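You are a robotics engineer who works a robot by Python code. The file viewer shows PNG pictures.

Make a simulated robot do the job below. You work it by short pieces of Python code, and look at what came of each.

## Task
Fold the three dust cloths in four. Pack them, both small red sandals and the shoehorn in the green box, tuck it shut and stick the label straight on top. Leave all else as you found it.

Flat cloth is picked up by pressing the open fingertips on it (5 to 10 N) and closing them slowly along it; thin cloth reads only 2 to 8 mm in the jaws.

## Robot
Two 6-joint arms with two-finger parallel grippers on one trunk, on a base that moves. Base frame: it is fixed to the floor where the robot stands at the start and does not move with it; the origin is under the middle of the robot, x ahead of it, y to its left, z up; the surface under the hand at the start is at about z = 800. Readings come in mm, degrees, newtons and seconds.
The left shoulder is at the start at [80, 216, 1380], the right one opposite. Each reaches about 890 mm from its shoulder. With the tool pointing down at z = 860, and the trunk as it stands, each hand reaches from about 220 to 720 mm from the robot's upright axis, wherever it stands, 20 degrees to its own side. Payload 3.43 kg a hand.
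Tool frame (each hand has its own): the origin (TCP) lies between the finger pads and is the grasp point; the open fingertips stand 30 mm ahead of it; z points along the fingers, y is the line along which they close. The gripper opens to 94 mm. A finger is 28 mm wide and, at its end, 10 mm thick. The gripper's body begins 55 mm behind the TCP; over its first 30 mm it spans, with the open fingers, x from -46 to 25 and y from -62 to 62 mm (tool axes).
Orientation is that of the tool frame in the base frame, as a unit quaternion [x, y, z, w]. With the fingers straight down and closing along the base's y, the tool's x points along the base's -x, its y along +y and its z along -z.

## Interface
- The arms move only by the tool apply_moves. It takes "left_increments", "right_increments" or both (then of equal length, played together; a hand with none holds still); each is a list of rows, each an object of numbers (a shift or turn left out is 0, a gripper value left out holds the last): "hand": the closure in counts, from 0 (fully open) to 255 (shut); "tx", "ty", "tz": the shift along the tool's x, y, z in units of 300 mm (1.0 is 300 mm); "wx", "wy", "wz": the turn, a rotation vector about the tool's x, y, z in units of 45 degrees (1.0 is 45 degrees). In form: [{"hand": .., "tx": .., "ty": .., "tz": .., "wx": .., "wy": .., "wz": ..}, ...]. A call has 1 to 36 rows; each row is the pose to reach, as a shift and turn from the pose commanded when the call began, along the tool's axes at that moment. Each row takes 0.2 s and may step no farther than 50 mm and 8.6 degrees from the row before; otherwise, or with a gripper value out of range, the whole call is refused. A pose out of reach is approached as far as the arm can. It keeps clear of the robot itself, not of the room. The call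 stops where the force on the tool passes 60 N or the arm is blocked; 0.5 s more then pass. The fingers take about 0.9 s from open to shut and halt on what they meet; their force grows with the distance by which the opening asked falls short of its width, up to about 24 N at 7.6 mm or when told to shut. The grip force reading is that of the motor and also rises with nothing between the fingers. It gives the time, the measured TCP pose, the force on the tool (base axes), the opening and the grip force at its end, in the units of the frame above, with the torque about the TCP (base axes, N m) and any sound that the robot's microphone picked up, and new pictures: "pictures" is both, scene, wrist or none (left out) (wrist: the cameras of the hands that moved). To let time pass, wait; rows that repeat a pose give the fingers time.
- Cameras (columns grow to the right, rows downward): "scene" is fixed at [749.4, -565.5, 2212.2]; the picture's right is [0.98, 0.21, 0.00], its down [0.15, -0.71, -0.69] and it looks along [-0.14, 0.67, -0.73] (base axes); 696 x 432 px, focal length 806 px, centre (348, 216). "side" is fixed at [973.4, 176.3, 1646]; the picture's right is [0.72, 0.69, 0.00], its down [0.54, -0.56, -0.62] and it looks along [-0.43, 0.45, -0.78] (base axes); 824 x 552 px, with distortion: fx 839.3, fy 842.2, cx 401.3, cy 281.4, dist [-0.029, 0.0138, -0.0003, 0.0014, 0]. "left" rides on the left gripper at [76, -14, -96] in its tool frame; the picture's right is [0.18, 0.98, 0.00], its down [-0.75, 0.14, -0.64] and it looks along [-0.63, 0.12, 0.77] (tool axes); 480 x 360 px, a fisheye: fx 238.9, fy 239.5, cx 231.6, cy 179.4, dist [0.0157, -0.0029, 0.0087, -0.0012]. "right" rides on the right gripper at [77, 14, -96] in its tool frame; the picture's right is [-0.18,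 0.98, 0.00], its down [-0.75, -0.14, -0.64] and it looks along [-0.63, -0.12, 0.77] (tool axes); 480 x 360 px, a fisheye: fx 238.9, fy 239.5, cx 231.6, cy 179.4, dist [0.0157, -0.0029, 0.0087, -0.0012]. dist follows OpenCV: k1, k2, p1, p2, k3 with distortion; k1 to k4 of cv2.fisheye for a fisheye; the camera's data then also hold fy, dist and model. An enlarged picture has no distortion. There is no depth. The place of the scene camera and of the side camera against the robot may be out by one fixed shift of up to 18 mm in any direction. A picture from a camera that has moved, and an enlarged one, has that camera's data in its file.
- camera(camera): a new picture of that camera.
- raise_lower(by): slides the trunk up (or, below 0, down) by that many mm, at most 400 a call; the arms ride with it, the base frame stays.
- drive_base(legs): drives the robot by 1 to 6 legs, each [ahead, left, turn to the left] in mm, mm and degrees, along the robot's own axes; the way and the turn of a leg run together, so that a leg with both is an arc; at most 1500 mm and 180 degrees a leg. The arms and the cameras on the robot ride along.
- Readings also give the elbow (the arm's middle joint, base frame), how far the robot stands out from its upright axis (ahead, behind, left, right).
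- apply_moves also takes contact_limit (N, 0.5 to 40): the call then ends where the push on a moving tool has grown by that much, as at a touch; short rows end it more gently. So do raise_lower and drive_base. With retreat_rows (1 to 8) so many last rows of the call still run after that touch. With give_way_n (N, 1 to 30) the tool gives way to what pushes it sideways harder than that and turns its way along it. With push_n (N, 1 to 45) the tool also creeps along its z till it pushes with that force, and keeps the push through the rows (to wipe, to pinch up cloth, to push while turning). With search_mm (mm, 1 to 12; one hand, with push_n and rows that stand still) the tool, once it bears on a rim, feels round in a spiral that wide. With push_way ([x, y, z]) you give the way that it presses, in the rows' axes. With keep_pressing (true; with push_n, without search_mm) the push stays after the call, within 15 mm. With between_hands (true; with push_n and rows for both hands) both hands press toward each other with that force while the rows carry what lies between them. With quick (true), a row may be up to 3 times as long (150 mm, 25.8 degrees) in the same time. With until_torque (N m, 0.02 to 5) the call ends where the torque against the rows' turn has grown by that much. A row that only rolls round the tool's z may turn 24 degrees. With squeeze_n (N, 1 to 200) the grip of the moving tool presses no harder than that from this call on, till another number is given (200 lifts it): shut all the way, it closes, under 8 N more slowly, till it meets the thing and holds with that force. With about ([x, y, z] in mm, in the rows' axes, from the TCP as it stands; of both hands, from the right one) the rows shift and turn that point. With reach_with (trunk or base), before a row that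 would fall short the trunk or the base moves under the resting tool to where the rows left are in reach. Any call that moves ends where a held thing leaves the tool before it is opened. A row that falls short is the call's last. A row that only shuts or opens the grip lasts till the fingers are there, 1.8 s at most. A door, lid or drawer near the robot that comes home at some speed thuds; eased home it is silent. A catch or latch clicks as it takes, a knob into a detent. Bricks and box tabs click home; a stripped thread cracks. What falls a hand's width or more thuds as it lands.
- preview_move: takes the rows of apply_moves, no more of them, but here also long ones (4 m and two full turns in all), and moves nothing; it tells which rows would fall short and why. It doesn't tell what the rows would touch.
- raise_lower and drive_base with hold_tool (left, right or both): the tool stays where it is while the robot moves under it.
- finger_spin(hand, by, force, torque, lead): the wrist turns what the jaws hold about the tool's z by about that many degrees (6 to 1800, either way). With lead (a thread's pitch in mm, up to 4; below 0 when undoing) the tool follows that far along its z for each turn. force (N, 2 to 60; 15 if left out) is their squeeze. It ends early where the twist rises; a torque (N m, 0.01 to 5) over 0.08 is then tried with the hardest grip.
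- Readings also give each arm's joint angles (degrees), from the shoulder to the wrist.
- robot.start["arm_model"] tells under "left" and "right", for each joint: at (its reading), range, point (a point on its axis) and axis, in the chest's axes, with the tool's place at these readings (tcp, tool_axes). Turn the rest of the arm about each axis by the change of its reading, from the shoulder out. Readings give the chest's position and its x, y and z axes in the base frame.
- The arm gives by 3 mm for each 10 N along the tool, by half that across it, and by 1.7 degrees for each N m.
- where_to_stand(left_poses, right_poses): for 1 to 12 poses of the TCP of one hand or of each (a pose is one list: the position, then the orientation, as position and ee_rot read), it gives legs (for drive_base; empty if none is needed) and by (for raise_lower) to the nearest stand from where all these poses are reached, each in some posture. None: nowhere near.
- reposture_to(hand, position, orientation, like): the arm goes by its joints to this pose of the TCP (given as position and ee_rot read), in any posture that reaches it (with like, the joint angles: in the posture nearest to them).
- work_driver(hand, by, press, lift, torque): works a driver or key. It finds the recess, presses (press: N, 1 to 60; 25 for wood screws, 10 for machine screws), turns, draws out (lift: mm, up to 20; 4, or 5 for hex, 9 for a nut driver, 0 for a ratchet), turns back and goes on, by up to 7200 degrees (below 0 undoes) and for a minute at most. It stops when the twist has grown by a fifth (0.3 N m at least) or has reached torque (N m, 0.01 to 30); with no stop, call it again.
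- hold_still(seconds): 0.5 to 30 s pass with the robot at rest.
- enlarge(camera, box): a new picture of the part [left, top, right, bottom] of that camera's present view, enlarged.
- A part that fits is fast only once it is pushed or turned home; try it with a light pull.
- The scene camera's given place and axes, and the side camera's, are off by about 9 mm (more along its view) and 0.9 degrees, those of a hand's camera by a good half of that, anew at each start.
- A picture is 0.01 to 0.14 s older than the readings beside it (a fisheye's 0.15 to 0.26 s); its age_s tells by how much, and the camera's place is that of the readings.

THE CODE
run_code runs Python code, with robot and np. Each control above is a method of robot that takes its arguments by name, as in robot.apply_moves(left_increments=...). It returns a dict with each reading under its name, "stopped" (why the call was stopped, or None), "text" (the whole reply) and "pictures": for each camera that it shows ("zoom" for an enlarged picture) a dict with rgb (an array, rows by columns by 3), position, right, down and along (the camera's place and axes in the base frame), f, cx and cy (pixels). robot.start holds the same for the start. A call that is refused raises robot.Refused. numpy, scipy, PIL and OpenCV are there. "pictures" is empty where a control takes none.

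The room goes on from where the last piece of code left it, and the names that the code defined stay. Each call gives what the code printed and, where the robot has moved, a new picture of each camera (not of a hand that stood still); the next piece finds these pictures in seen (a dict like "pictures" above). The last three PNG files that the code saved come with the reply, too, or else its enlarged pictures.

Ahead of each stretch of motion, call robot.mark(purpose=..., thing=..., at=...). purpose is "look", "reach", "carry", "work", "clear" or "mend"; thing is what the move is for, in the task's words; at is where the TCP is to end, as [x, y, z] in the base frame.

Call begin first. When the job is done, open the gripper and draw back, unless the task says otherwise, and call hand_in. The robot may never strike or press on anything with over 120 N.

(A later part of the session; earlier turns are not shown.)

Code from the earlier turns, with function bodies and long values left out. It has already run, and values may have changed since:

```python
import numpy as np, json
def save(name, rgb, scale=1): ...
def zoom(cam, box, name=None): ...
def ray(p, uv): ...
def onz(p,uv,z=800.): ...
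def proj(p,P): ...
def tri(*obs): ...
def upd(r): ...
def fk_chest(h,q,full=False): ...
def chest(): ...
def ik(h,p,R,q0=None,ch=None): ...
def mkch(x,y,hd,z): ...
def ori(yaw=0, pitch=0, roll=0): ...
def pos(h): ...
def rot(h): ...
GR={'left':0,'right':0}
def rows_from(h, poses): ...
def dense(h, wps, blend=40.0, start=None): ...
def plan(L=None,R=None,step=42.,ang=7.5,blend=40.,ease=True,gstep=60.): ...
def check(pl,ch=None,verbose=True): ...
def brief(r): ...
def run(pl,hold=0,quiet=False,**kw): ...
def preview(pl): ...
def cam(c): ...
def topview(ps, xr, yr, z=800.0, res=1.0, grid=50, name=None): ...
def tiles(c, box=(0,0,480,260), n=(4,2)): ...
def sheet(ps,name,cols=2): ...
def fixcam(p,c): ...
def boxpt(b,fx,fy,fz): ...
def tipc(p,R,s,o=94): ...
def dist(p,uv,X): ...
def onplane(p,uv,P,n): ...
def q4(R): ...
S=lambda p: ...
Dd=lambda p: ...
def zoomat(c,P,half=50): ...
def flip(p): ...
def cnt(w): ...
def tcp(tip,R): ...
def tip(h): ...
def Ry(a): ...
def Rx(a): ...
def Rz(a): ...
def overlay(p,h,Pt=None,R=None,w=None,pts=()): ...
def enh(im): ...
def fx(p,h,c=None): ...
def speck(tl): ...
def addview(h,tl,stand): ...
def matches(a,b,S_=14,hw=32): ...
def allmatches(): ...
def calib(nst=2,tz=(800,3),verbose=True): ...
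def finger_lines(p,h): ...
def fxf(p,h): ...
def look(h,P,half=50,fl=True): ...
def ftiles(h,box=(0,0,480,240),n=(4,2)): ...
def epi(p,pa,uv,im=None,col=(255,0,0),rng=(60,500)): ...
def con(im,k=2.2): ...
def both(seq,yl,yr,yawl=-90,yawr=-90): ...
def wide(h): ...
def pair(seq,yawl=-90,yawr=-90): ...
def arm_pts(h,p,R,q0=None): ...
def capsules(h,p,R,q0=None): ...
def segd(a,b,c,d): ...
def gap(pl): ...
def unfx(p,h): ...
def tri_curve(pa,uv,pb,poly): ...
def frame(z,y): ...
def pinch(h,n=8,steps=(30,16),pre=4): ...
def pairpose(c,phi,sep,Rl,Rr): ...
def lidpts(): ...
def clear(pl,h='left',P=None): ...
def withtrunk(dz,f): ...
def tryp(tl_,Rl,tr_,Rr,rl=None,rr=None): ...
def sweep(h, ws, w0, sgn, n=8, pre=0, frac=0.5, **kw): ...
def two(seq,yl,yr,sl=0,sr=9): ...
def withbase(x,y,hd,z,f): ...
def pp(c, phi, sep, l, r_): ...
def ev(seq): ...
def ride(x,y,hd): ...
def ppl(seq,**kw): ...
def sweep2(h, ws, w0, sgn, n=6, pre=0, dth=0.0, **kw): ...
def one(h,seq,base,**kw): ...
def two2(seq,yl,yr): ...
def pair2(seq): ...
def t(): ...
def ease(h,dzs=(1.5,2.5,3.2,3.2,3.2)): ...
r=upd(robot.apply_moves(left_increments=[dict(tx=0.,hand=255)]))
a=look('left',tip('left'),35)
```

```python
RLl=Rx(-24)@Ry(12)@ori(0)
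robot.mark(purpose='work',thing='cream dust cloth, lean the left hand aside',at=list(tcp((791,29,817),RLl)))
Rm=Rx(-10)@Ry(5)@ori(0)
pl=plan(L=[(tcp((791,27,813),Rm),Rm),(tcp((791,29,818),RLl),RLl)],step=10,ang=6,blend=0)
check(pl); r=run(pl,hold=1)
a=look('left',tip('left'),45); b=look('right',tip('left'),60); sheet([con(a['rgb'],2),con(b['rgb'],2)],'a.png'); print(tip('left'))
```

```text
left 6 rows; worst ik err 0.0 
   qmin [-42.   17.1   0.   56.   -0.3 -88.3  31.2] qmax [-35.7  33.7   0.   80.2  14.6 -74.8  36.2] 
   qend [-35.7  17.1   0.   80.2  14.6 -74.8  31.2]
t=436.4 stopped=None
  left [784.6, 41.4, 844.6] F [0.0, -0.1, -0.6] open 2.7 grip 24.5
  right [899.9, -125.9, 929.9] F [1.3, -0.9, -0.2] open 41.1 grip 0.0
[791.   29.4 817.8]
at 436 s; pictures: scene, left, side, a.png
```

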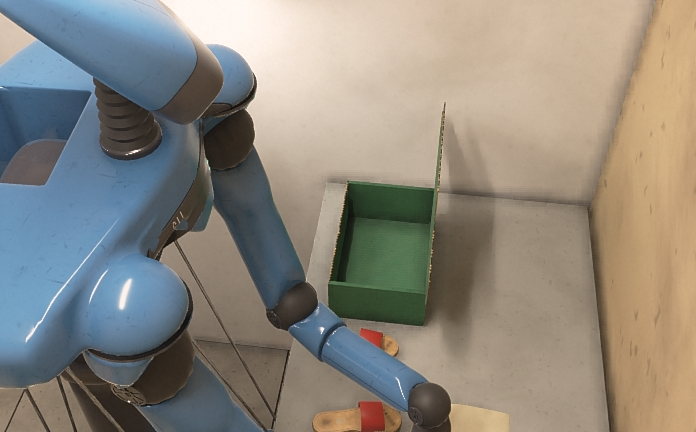

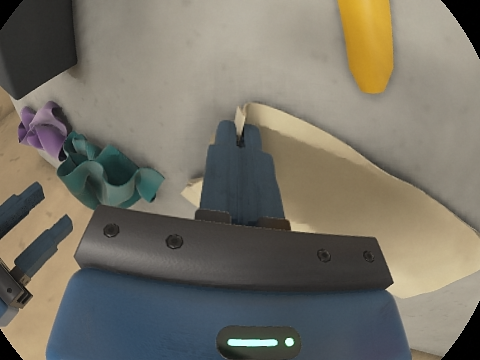

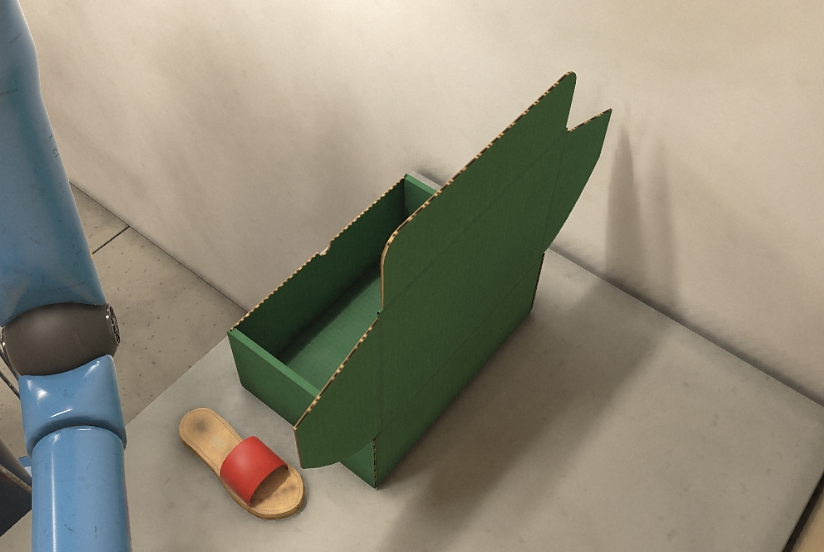

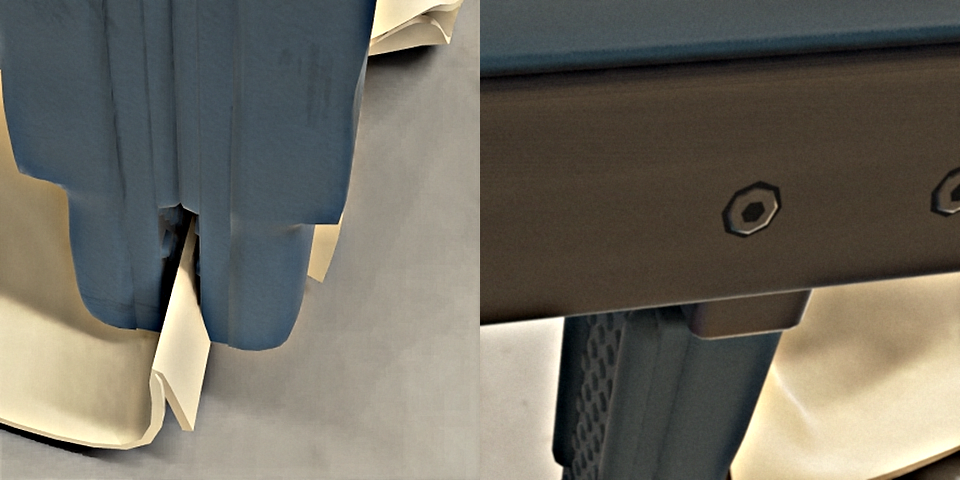

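```python
RR2=ori(173)
robot.mark(purpose='reach',thing='cream dust cloth, crease end',at=list(tcp((893,15,830),RR2)))
pl=plan(R=[(tcp((905,-50,880),Ry(5)@ori(168)),Ry(5)@ori(168),cnt(40)),(tcp((897,14,835),RR2),RR2,cnt(40))],step=30,ang=6)
ok=check(pl); g=gap(pl)
if ok and g>10:
    r=run(pl)
    a=look('right',(890,15,803),45); b=look('right',(800,15,810),40)
    sheet([con(a['rgb'],2),con(b['rgb'],2)],'a.png')
    topview([a],(850,930),(-30,60),803,0.15,10,'b.png'); print(tip('left'),tip('right'))
```

```text
right 7 rows; worst ik err 0.0 
   qmin [  -4.2   23.     0.    72.    -0.3 -103.9 -167. ] qmax [  10.2   27.3    0.    89.7    0.6  -99.3 -162.8] 
   qend [  -4.2   27.3    0.    72.    -0.   -99.3 -162.8]
least gap between arms 31 (parts 5,5) at row 6
t=438.9 stopped=None
  left [784.5, 41.2, 844.5] F [-0.5, -0.5, -0.4] open 2.7 grip 23.8
  right [896.8, 13.2, 864.7] F [2.3, 0.6, 0.9] open 41.1 grip 0.0
[790.8  29.3 817.7] [896.7  13.2 834.7]
at 439 s; pictures: scene, right, side, a.png, b.png
```

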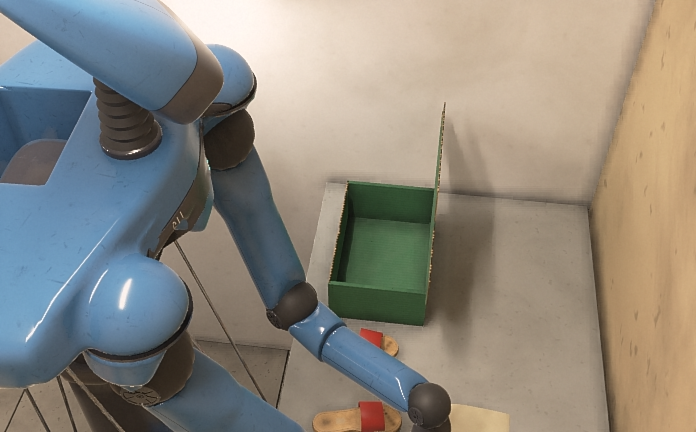

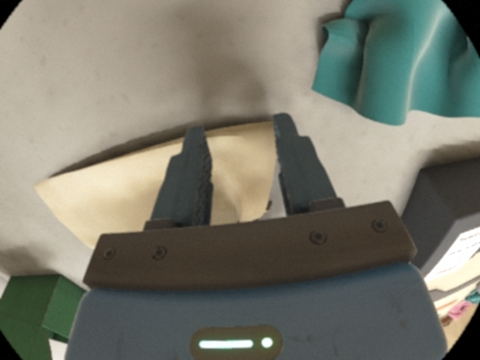

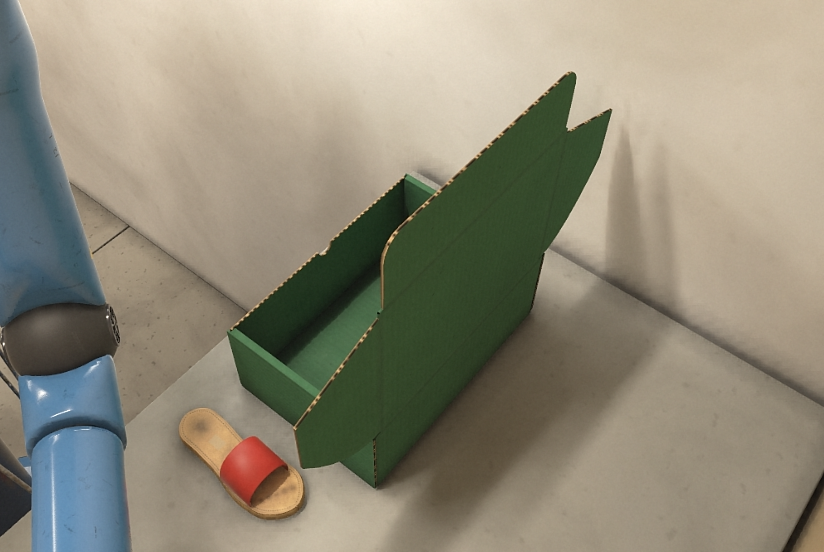

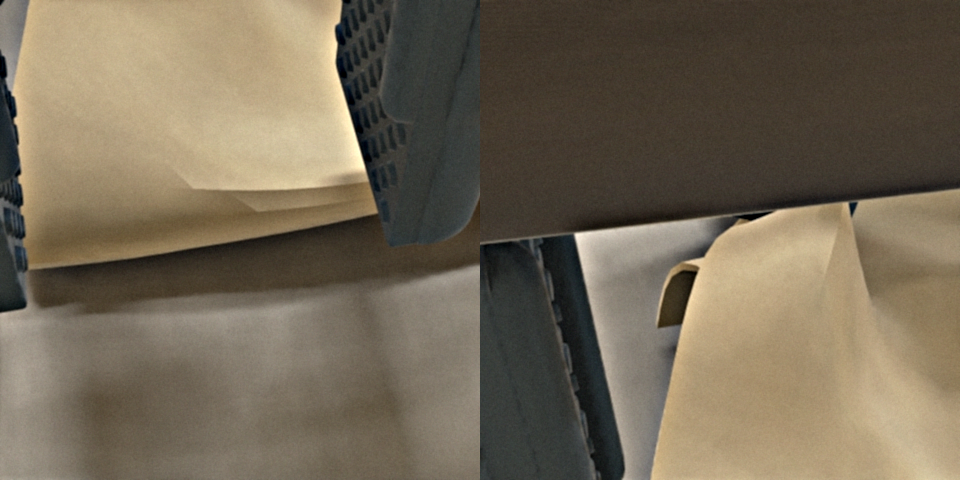

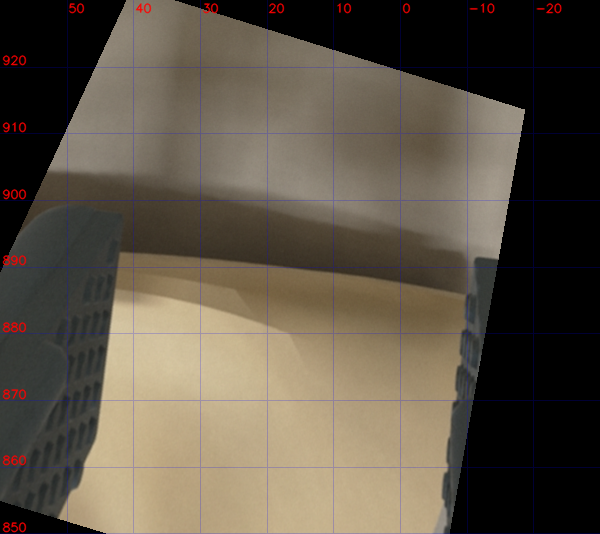

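```python
a=look('left',(790,10,812),25); b=look('right',(795,5,812),25)
sheet([con(a['rgb'],2),con(b['rgb'],2)],'a.png')
```

```text
at 439 s; pictures: a.png
```

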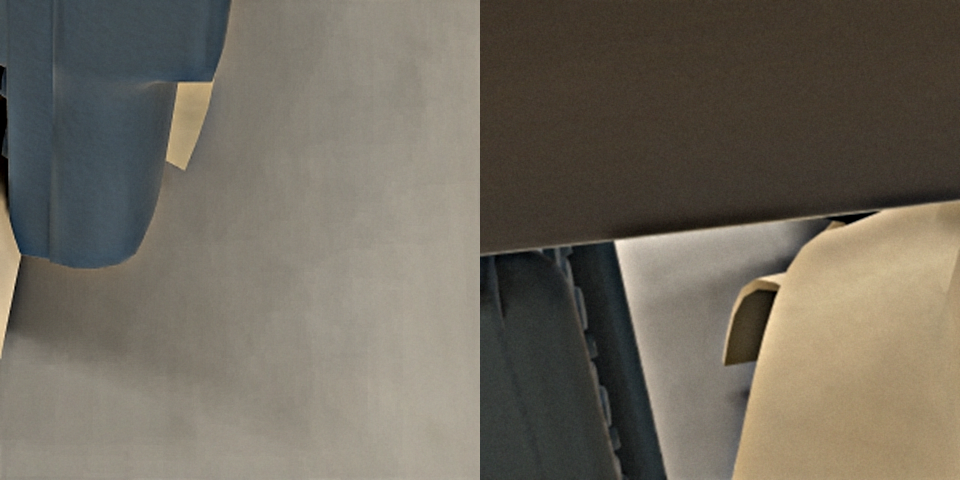

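```python
for uv in [(245,366),(255,290),(275,280)]: print(uv,tri((a,(185,170)),(b,uv)))
print(tri_curve(a,(185,170),b,[(245,366),(248,320),(258,290),(275,280),(305,274)]))
print(onz(a,(185,170),802))
```

```text
(245, 366) (array([805.9,   8.3, 803.8]), array([1.1, 1.1]))
(255, 290) (array([799.6,  11.4, 810.3]), array([0.8, 0.8]))
(275, 280) (array([798.9,  12.9, 811.1]), array([0.3, 0.3]))
(array([799.1,  12.5, 810.9]), np.float64(0.005379646092264059))
[807.8   8.6 802. ]
at 439 s; pictures: none, as the robot has not moved
```

```python
robot.mark(purpose='work',thing='cream dust cloth, check that both layers are held',at=list(pos('left')+[2,5,22]))
pl=plan(L=[(pos('left')+[2,5,22],rot('left'))],step=12,ease=False); gap(pl); r=run(pl,hold=1)
a=look('left',(795,20,822),45); b=look('right',(800,12,818),40)
sheet([con(a['rgb'],2),con(b['rgb'],2)],'a.png')
```

```text
least gap between arms 24 (parts 3,1) at row 1
t=439.9 stopped=None
  left [786.8, 46.5, 866.9] F [-0.2, 0.0, 0.1] open 2.7 grip 24.3
  right [896.9, 13.3, 864.8] F [2.1, 0.5, 1.0] open 41.1 grip 0.0
at 440 s; pictures: scene, left, side, a.png
```

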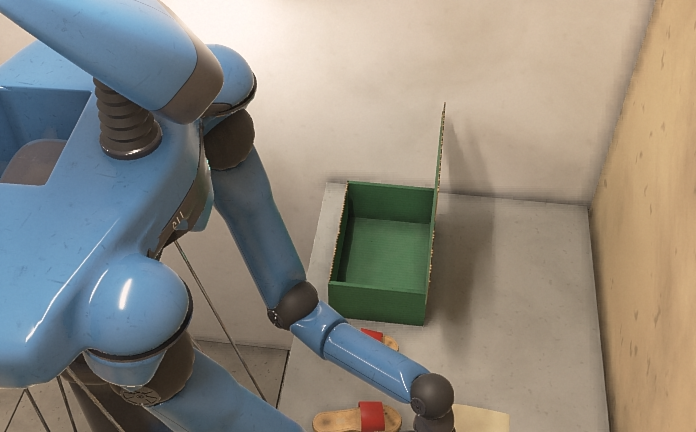

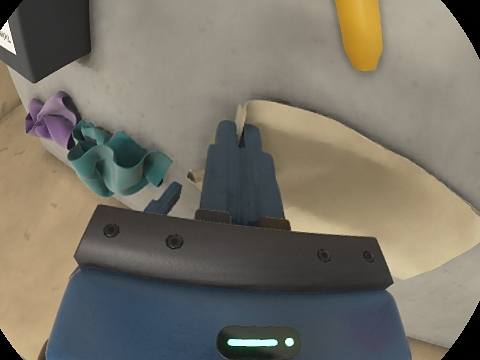

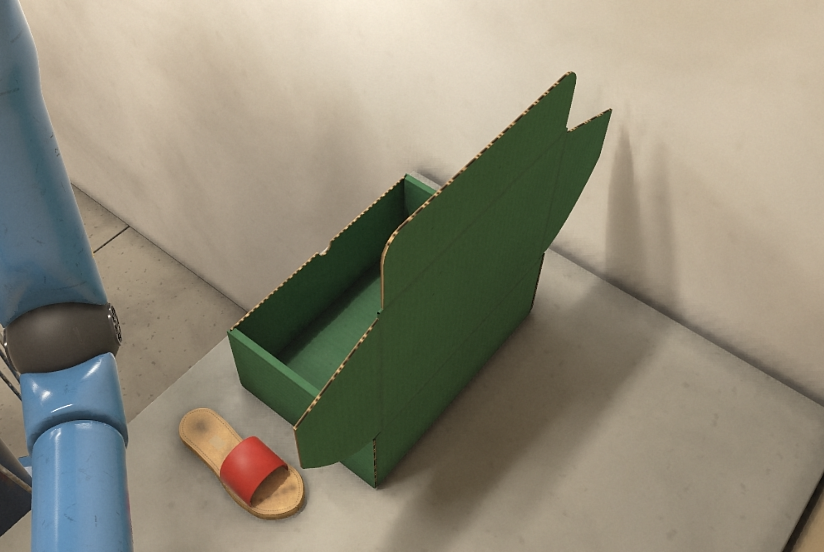

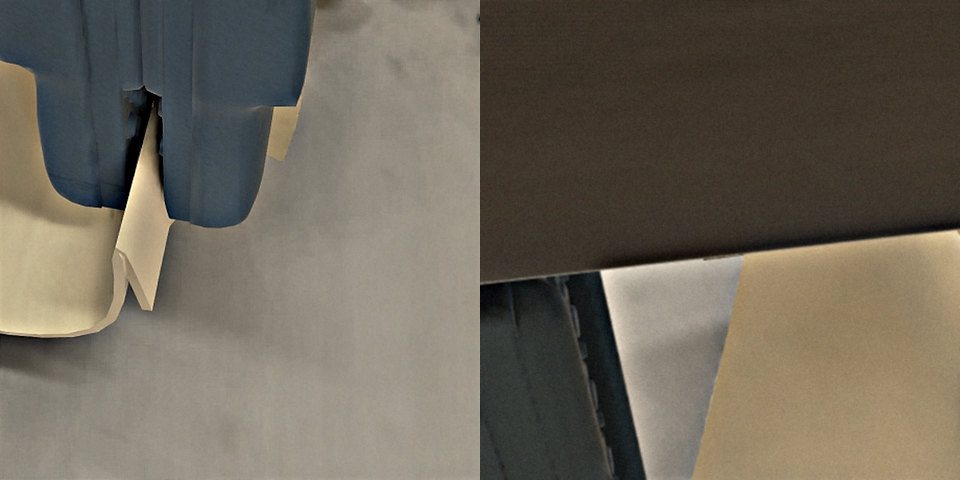

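```python
robot.mark(purpose='work',thing='cream dust cloth, pinch the crease end',at=list(tcp((890,30,802),RR2)))
pl=plan(L=[(tcp((792,29,815),RLl),RLl),(tcp((792,29,815),RLl),RLl)],R=[(tcp((891,14,826),RR2),RR2,cnt(40)),(tcp((888,13,807),RR2),RR2,cnt(40))],step=12,ease=False,blend=0)
ok=check(pl); g=gap(pl)
if ok and g>8:
    r=run(pl)
    a0=look('right',tip('right'),45)
    save('a.png',con(a0['rgb'],2)); topview([a0],(850,930),(-30,60),803,0.15,10,'b.png'); print(tip('right'))
```

```text
left 4 rows; worst ik err 0.0 
   qmin [-35.7  17.    0.   79.5  14.5 -76.7  31. ] qmax [-35.3  17.2   0.   82.2  14.6 -74.3  31.3] 
   qend [-35.7  17.2   0.   79.5  14.6 -74.3  31. ]
right 4 rows; worst ik err 0.0 
   qmin [  -4.3   25.6    0.    69.8   -0.   -99.  -162.7] qmax [  -4.2   26.8    0.    72.2    0.   -95.4 -162.7] 
   qend [  -4.2   25.6    0.    69.8   -0.   -95.4 -162.7]
least gap between arms 21 (parts 5,5) at row 3
t=441.5 stopped=None
  left [785.8, 40.6, 840.9] F [0.7, 1.4, 2.4] open 2.7 grip 24.0
  right [888.2, 12.9, 837.9] F [-0.2, -2.2, 1.0] open 38.1 grip 0.3
[888.4  13.  807.9]
at 441 s; pictures: scene, right, left, side, a.png, b.png
```

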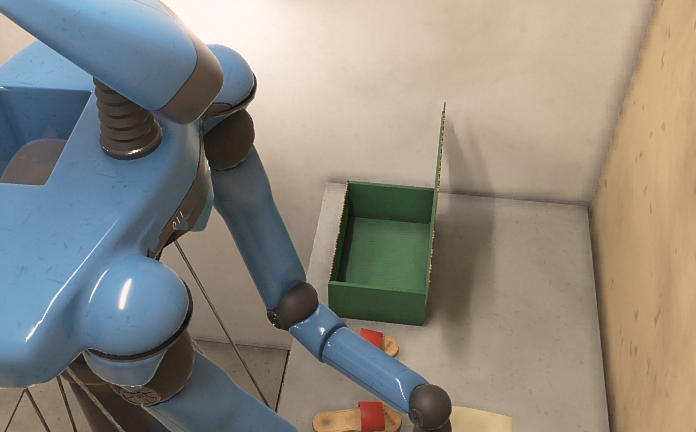

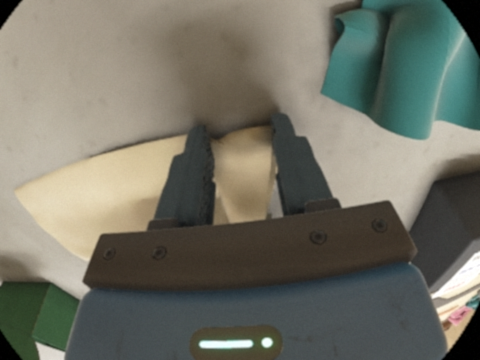

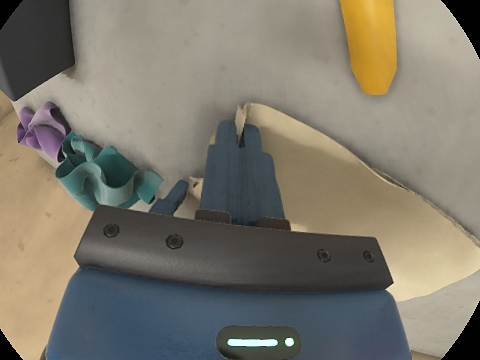

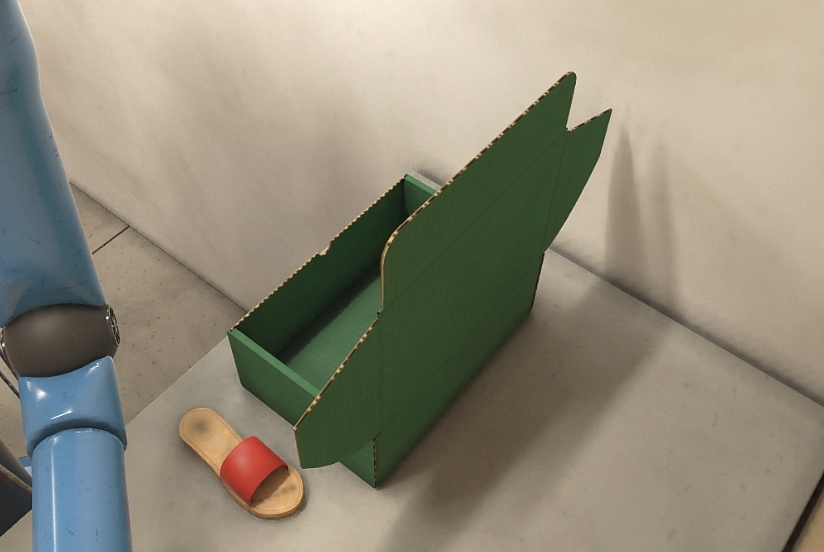

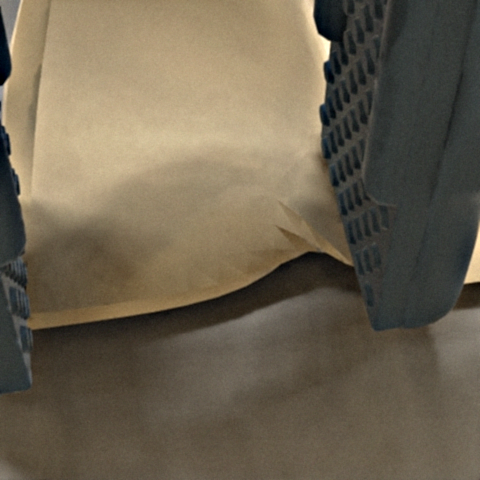

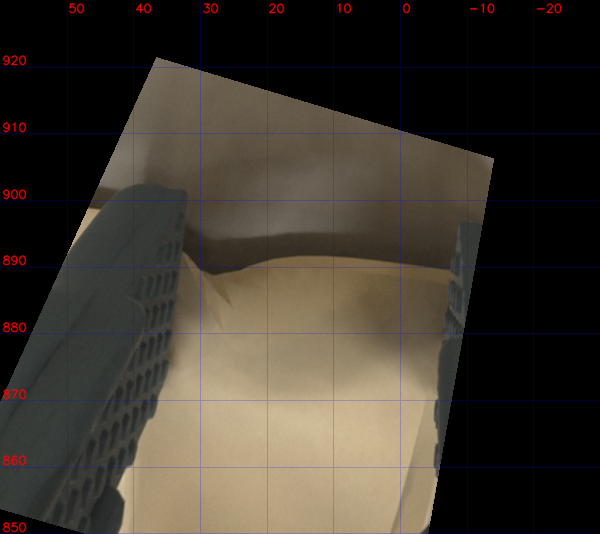

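```python
r=sweep('right',[34,30,26,22,18,14,10,3.7,3.7,3.7],38,-1,n=6,pre=4)
r=upd(robot.apply_moves(right_increments=[dict(tx=0.,hand=255)])); GR['right']=255; brief(r)
a=look('right',tip('right'),45); save('a.png',con(a['rgb'],2)); print(tip('left'),tip('right'))
```

```text
t=444.6 stopped=None
  left [785.7, 40.5, 841.2] F [2.1, 1.6, 2.2] open 2.7 grip 24.0
  right [889.7, 28.2, 833.2] F [-1.8, -1.5, 6.5] open 9.9 grip 19.6
t=445.0 stopped=None
  left [785.6, 40.6, 841.1] F [2.1, 1.6, 2.1] open 2.7 grip 24.5
  right [889.6, 28.2, 833.2] F [-1.4, -1.4, 6.2] open 9.9 grip 19.6
[792.   28.7 814.3] [889.7  28.3 803.2]
at 445 s; pictures: scene, right, side, a.png
```

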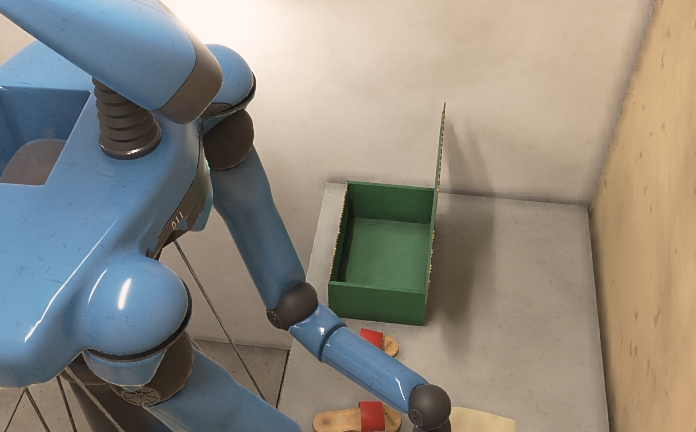

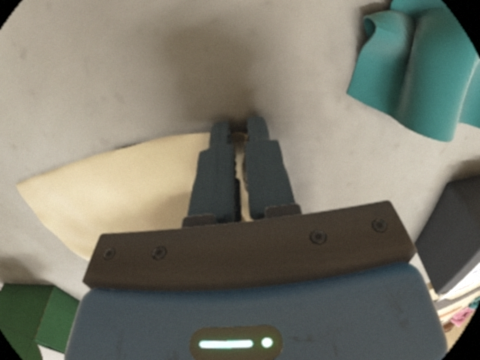

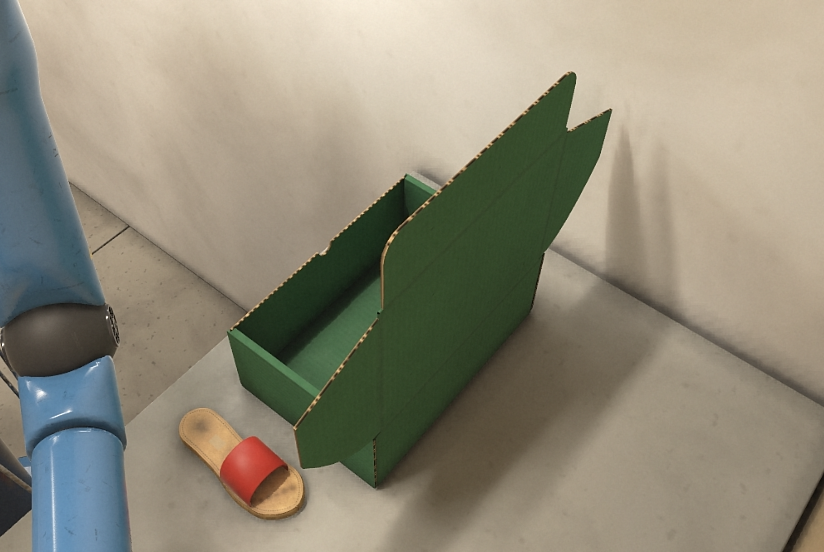

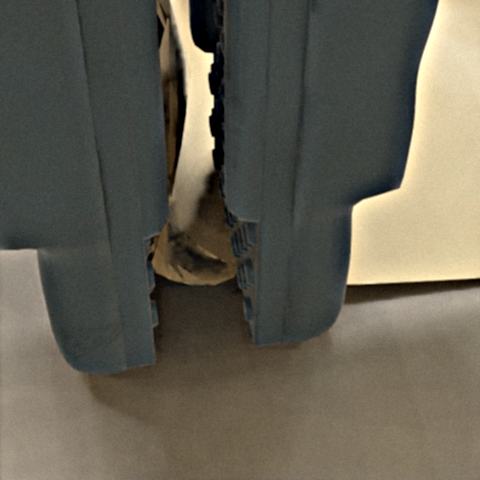

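```python
robot.mark(purpose='work',thing='cream dust cloth, second fold',at=[775,230,845])
pl=ppl([((842,33,826),-3,100,(-24,12),(0,0)),((843,62,866),-1,106,(-22,15),(0,0))],step=14,ang=5,blend=10)
ok=check(pl); g=gap(pl)
if ok and g>6:
    r=run(pl)
    a=look('left',(820,60,850),70); b=look('right',(870,55,850),70); sheet([con(a['rgb'],2),con(b['rgb'],2)],'a.png')
```

```text
left 7 rows; worst ik err 0.0 
   qmin [-35.4  14.2   0.   79.8  12.2 -83.6  27.9] qmax [-33.4  17.3   0.   92.9  15.8 -74.7  30.5] 
   qend [-33.4  14.2   0.   92.9  12.2 -83.6  30.5]
right 7 rows; worst ik err 0.0 
   qmin [  -9.2   26.5    0.    68.6   -0.  -103.4 -164.7] qmax [  -5.9   29.6    0.    73.8    0.   -95.  -162.4] 
   qend [  -9.2   29.6    0.    73.8   -0.  -103.4 -163.8]
least gap between arms 14 (parts 3,1) at row 6
t=446.8 stopped=None
  left [784.2, 73.7, 894.0] F [2.2, -0.5, 0.8] open 2.7 grip 24.5
  right [895.4, 61.8, 892.7] F [-1.6, -1.3, -0.1] open 6.6 grip 11.0
at 447 s; pictures: scene, right, left, side, a.png
```

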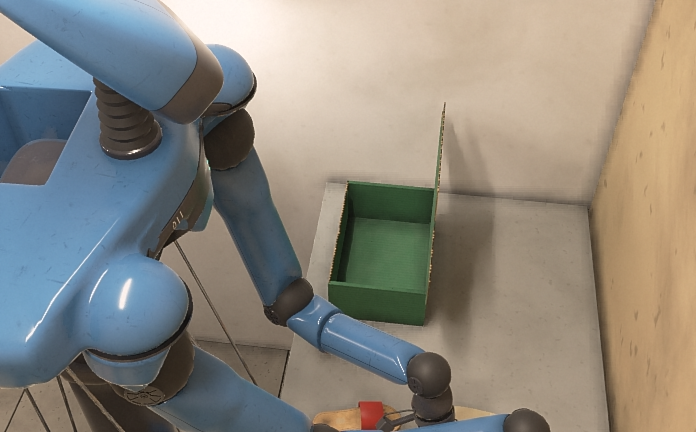

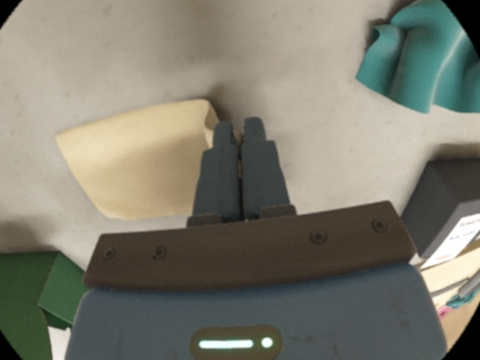

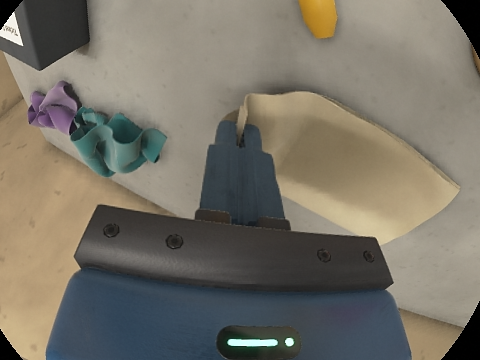

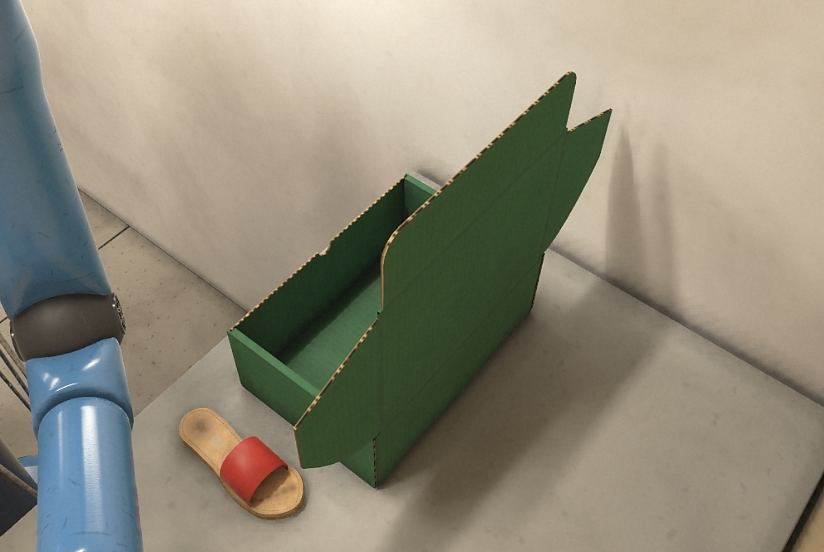

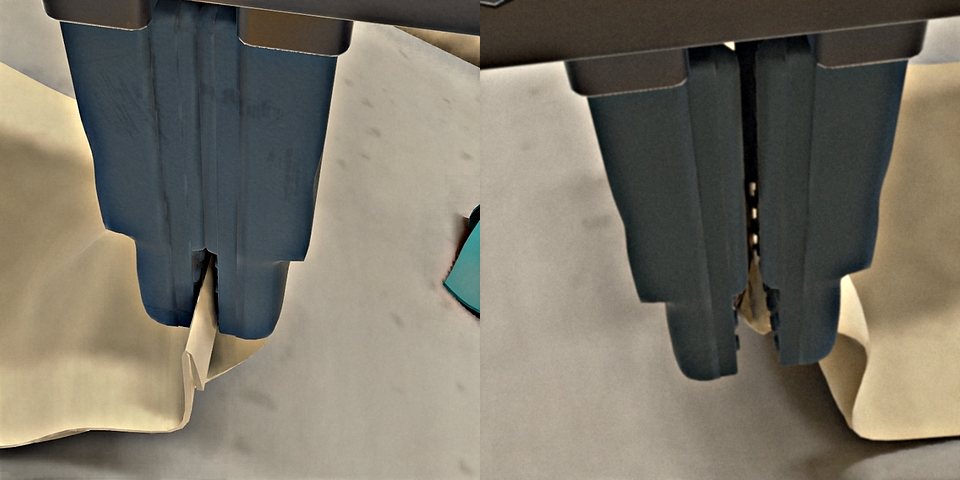

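```python
pl=ppl([((843,122,897),0,107,(-18,18),(0,0)),((843,180,874),0,107,(-14,18),(-3,2)),((843,216,830),0,107,(-11,18),(-5,3))],step=18,ang=5,blend=25)
ok=check(pl); g=gap(pl); c=clear(pl)
if ok and g>5 and c>12:
    r=run(pl,hold=1)
    topview(wide('left'),(730,940),(90,300),804,0.35,20,'a.png'); topview(wide('right'),(730,940),(90,300),804,0.35,20,'b.png'); print(tip('left'),tip('right'))
```

```text
left 12 rows; worst ik err 0.0 
   qmin [-32.8   5.3   0.   94.2   5.9 -90.8  16.1] qmax [-19.9  14.    0.  104.3  12.1 -84.8  29.9] 
   qend [-19.9   5.3   0.   99.7   5.9 -84.9  16.1]
right 12 rows; worst ik err 0.0 
   qmin [ -26.2   29.9    0.    43.7   -5.8 -105.4 -162.8] qmax [ -10.    42.9    0.    73.4    0.1  -86.7 -147.5] 
   qend [ -26.2   42.9    0.    43.7   -5.8  -86.7 -147.5]
least gap between arms 11 (parts 3,1) at row 0
left arm to obstacle: 33 (part 1, row 11)
t=449.7 stopped=None
  left [780.0, 221.9, 858.7] F [3.4, 0.3, 1.3] open 2.7 grip 24.1
  right [894.8, 218.5, 859.4] F [-3.9, -1.4, 2.0] open 6.6 grip 10.4
[789.2 216.6 830.7] [896.3 215.9 829.6]
at 452 s; pictures: scene, right, left, side, a.png, b.png
```

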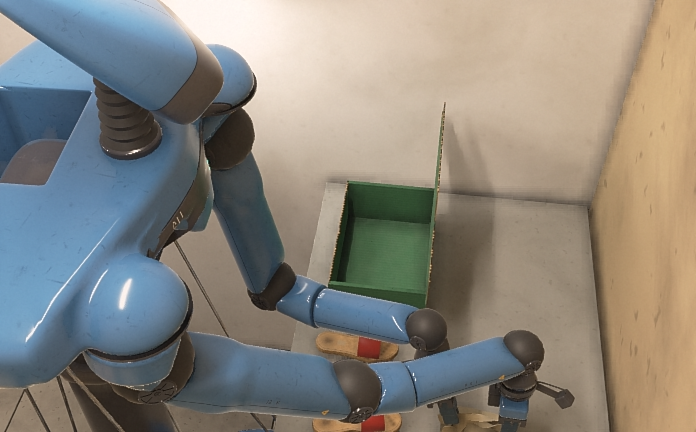

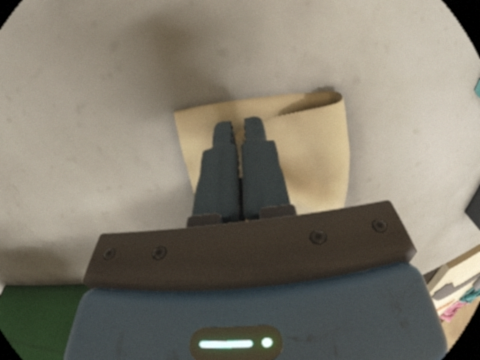

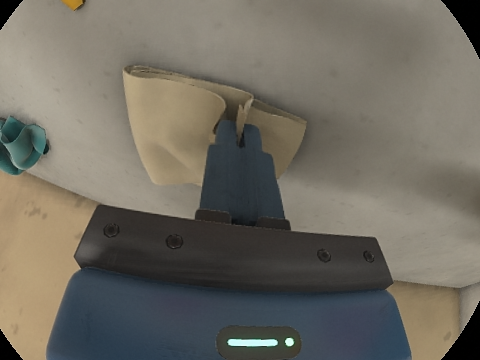

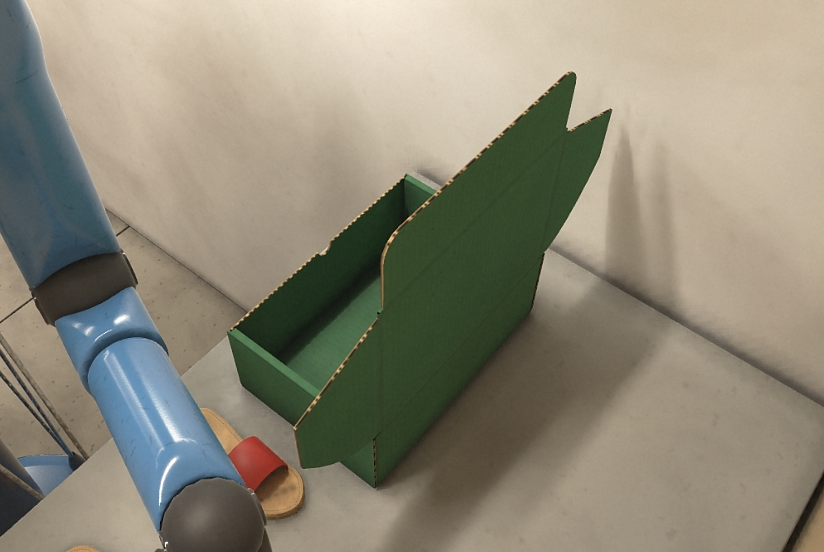

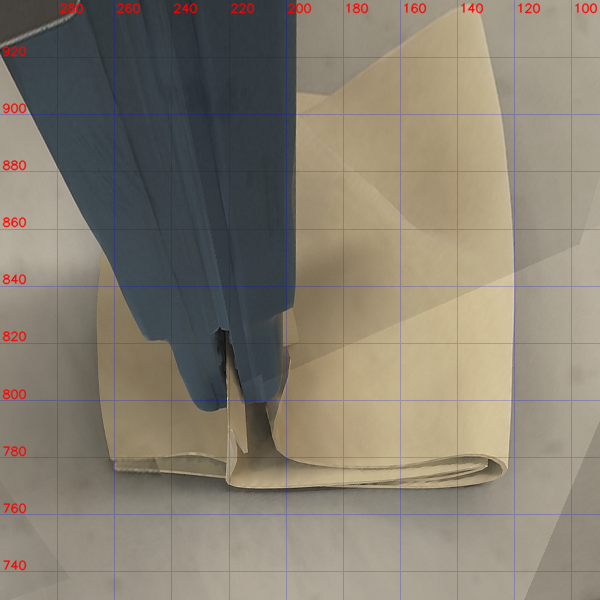

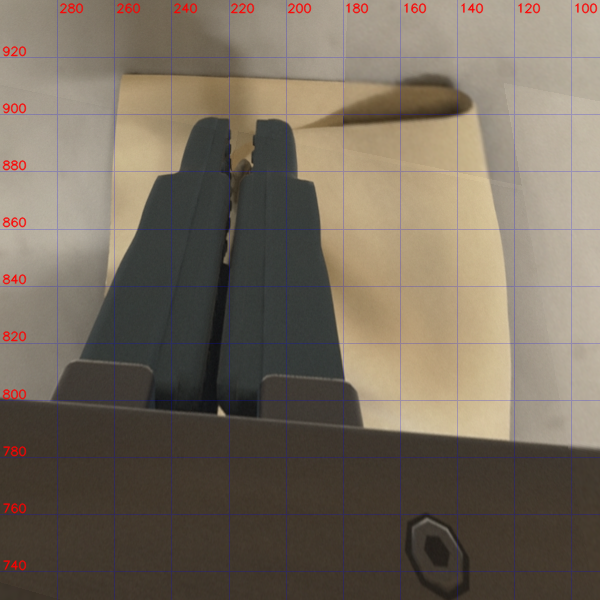

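```python
pl=ppl([((849,221,817),0,105,(-11,18),(-5,3))],step=8,ang=5,ease=False)
ok=check(pl); g=gap(pl); c=clear(pl)
if ok and g>5 and c>12:
    r=run(pl)
    robot.mark(purpose='clear',thing='cream dust cloth',at=list(pos('left')+[0,0,55]))
    pl={h:[(pos(h)+[0,dy,0],rot(h),cnt(w)) for w,dy in ((18,2),(36,5),(50,8),(50,8))]+[(pos(h)+[0,8,dz],rot(h),cnt(50)) for dz in (12,32,55)] for h in ('left','right')}
    c=clear(pl); r=run(pl,hold=1)
    topview(wide('left'),(730,940),(90,300),804,0.35,20,'a.png'); topview(wide('right'),(730,940),(90,300),804,0.35,20,'b.png'); print(tip('left'),tip('right'))
```

```text
left 3 rows; worst ik err 0.0 
   qmin [-19.6   5.5   0.   96.6   5.8 -84.3  14.9] qmax [-18.9   6.    0.   98.8   6.3 -82.5  15.9] 
   qend [-18.9   6.    0.   96.6   6.3 -82.5  14.9]
right 3 rows; worst ik err 0.0 
   qmin [ -26.4   43.9    0.    35.1   -5.9  -85.1 -147.4] qmax [ -26.3   46.2    0.    41.    -5.8  -81.4 -146.8] 
   qend [ -26.4   46.2    0.    35.1   -5.9  -81.4 -146.8]
least gap between arms 15 (parts 1,1) at row 0
left arm to obstacle: 27 (part 1, row 2)
t=454.2 stopped=None
  left [787.1, 226.7, 846.7] F [0.8, 0.6, 4.9] open 2.7 grip 23.7
  right [900.5, 223.8, 847.4] F [0.5, -0.5, 1.3] open 6.3 grip 10.6
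left arm to obstacle: 20 (part 1, row 2)
t=456.2 stopped=None
  left [786.1, 234.8, 898.7] F [0.3, 0.9, 0.0] open 49.8 grip 0.0
  right [901.0, 231.6, 902.2] F [2.4, 0.5, -0.5] open 50.1 grip 0.0
[795.3 229.3 870.7] [902.8 229.  872.4]
at 456 s; pictures: scene, right, left, side, a.png, b.png
```

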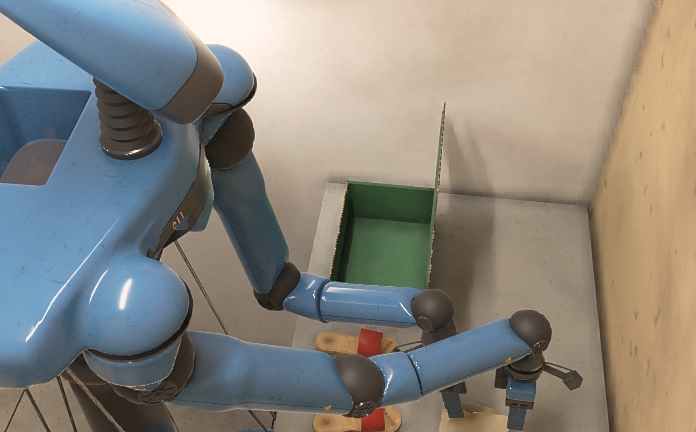

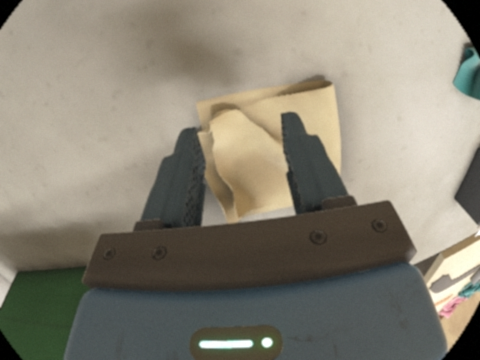

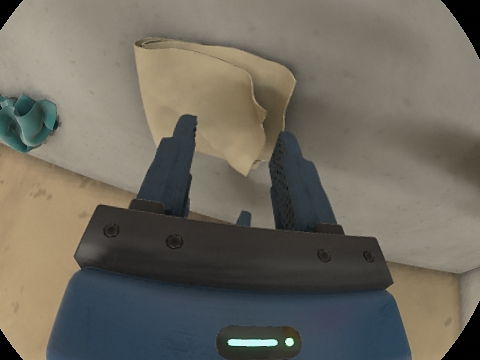

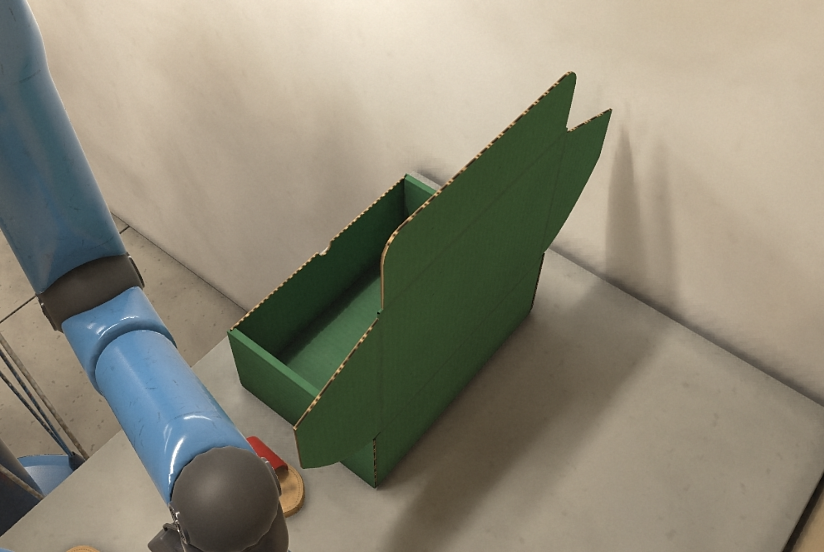

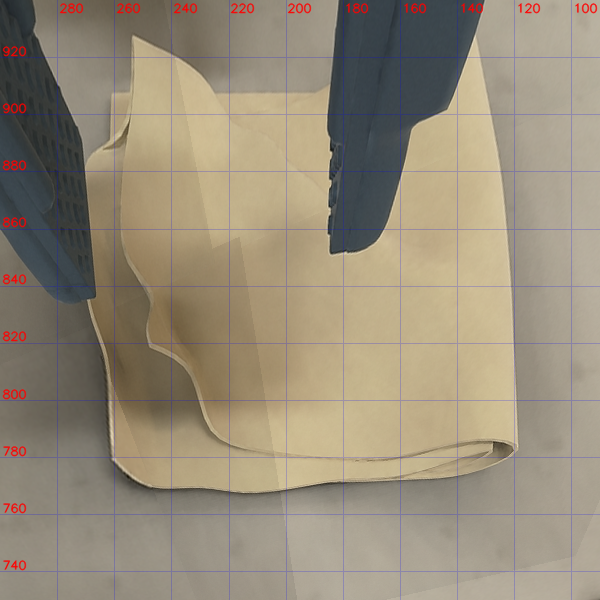

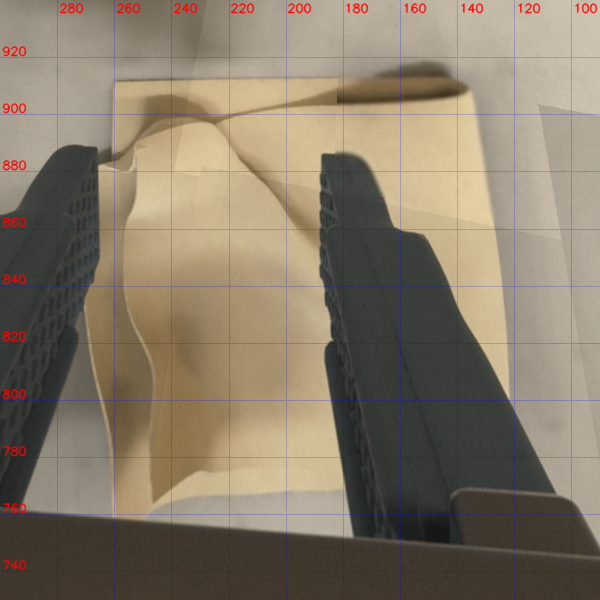

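```python
pl_=cam('left'); pr_=cam('right'); ps_=cam('scene')
save('a.png',np.concatenate([pl_['rgb'],pr_['rgb']],1)); save('b.png',ps_['rgb'])
```

```text
at 456 s; pictures: a.png, b.png
```

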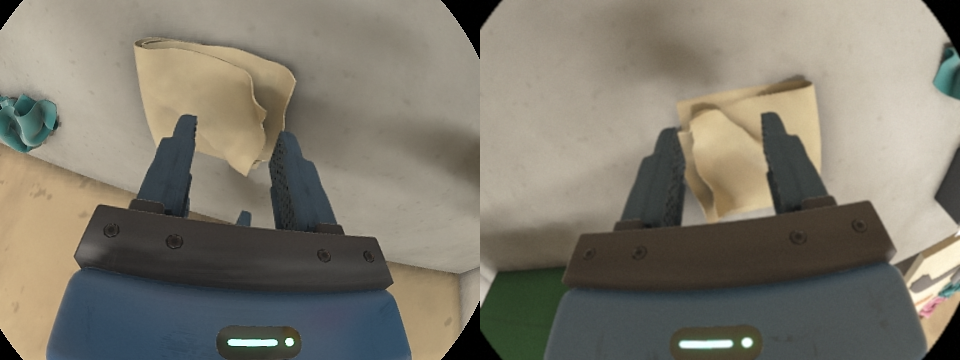

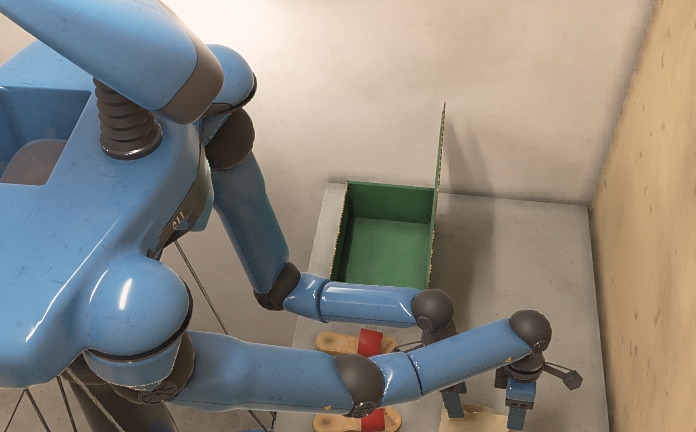

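```python
a=flip(fx(zoom('left',[120,10,320,210]),'left')); b=fx(zoom('right',[170,50,370,250]),'right')
save('a.png',a['rgb']); save('b.png',b['rgb'])
print(a['rgb'].shape, tip('left'),tip('right'))
```

```text
(480, 480, 3) [795.3 229.3 870.7] [902.8 229.  872.4]
at 456 s; pictures: a.png, b.png
```

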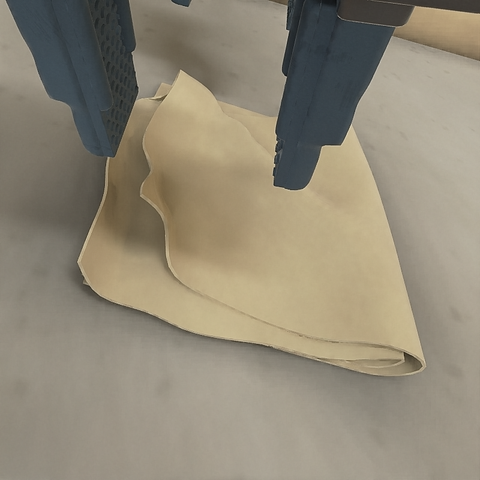

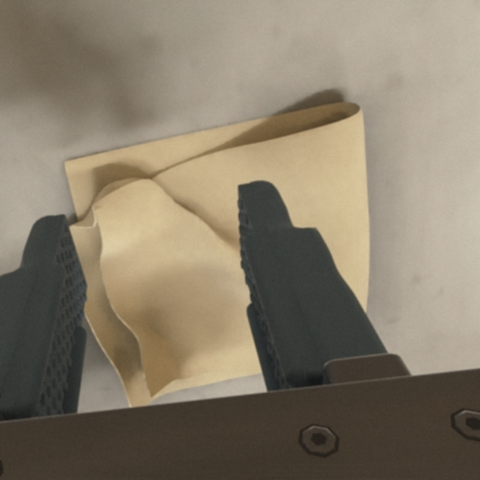

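```python
RlS=Rx(-8)@Ry(11)@ori(0); RrS=Rx(-5)@Ry(-3)@ori(180)
g=cnt(4)
L=[(tcp((795,197,845),RlS),RlS,g),(tcp((794,198,812.5),RlS),RlS,g),(tcp((790,235,811.5),RlS),RlS,g),(tcp((786,268,811),RlS),RlS,g)]
Rr_=[(tcp((893,197,845),RrS),RrS,g),(tcp((893,198,811.5),RrS),RrS,g),(tcp((896,235,810.5),RrS),RrS,g),(tcp((899,268,810),RrS),RrS,g)]
pl=plan(L=L,R=Rr_,step=16,blend=12)
check(pl); gap(pl); clear(pl); print(GR)
```

```text
left 10 rows; worst ik err 0.0 
   qmin [-22.6   7.7   0.   91.5   4.4 -94.3   8.8] qmax [-13.3  11.7   0.  103.4   6.4 -89.4  18. ] 
   qend [-13.3   7.7   0.   95.    6.4 -90.7   8.8]
right 10 rows; worst ik err 24.9 
   qmin [ -28.9   44.3    0.    12.5   -5.4  -93.  -150. ] qmax [ -23.7   57.6    0.    47.8   -2.5  -72.9 -144.2] 
   qend [ -28.9   57.6    0.    12.5   -2.5  -72.9 -144.2]
least gap between arms -7 (parts 1,1) at row 2
left arm to obstacle: -8 (part 1, row 9)
{'left': 119.36170212765958, 'right': 119.36170212765958}
at 456 s; pictures: none, as the robot has not moved
```

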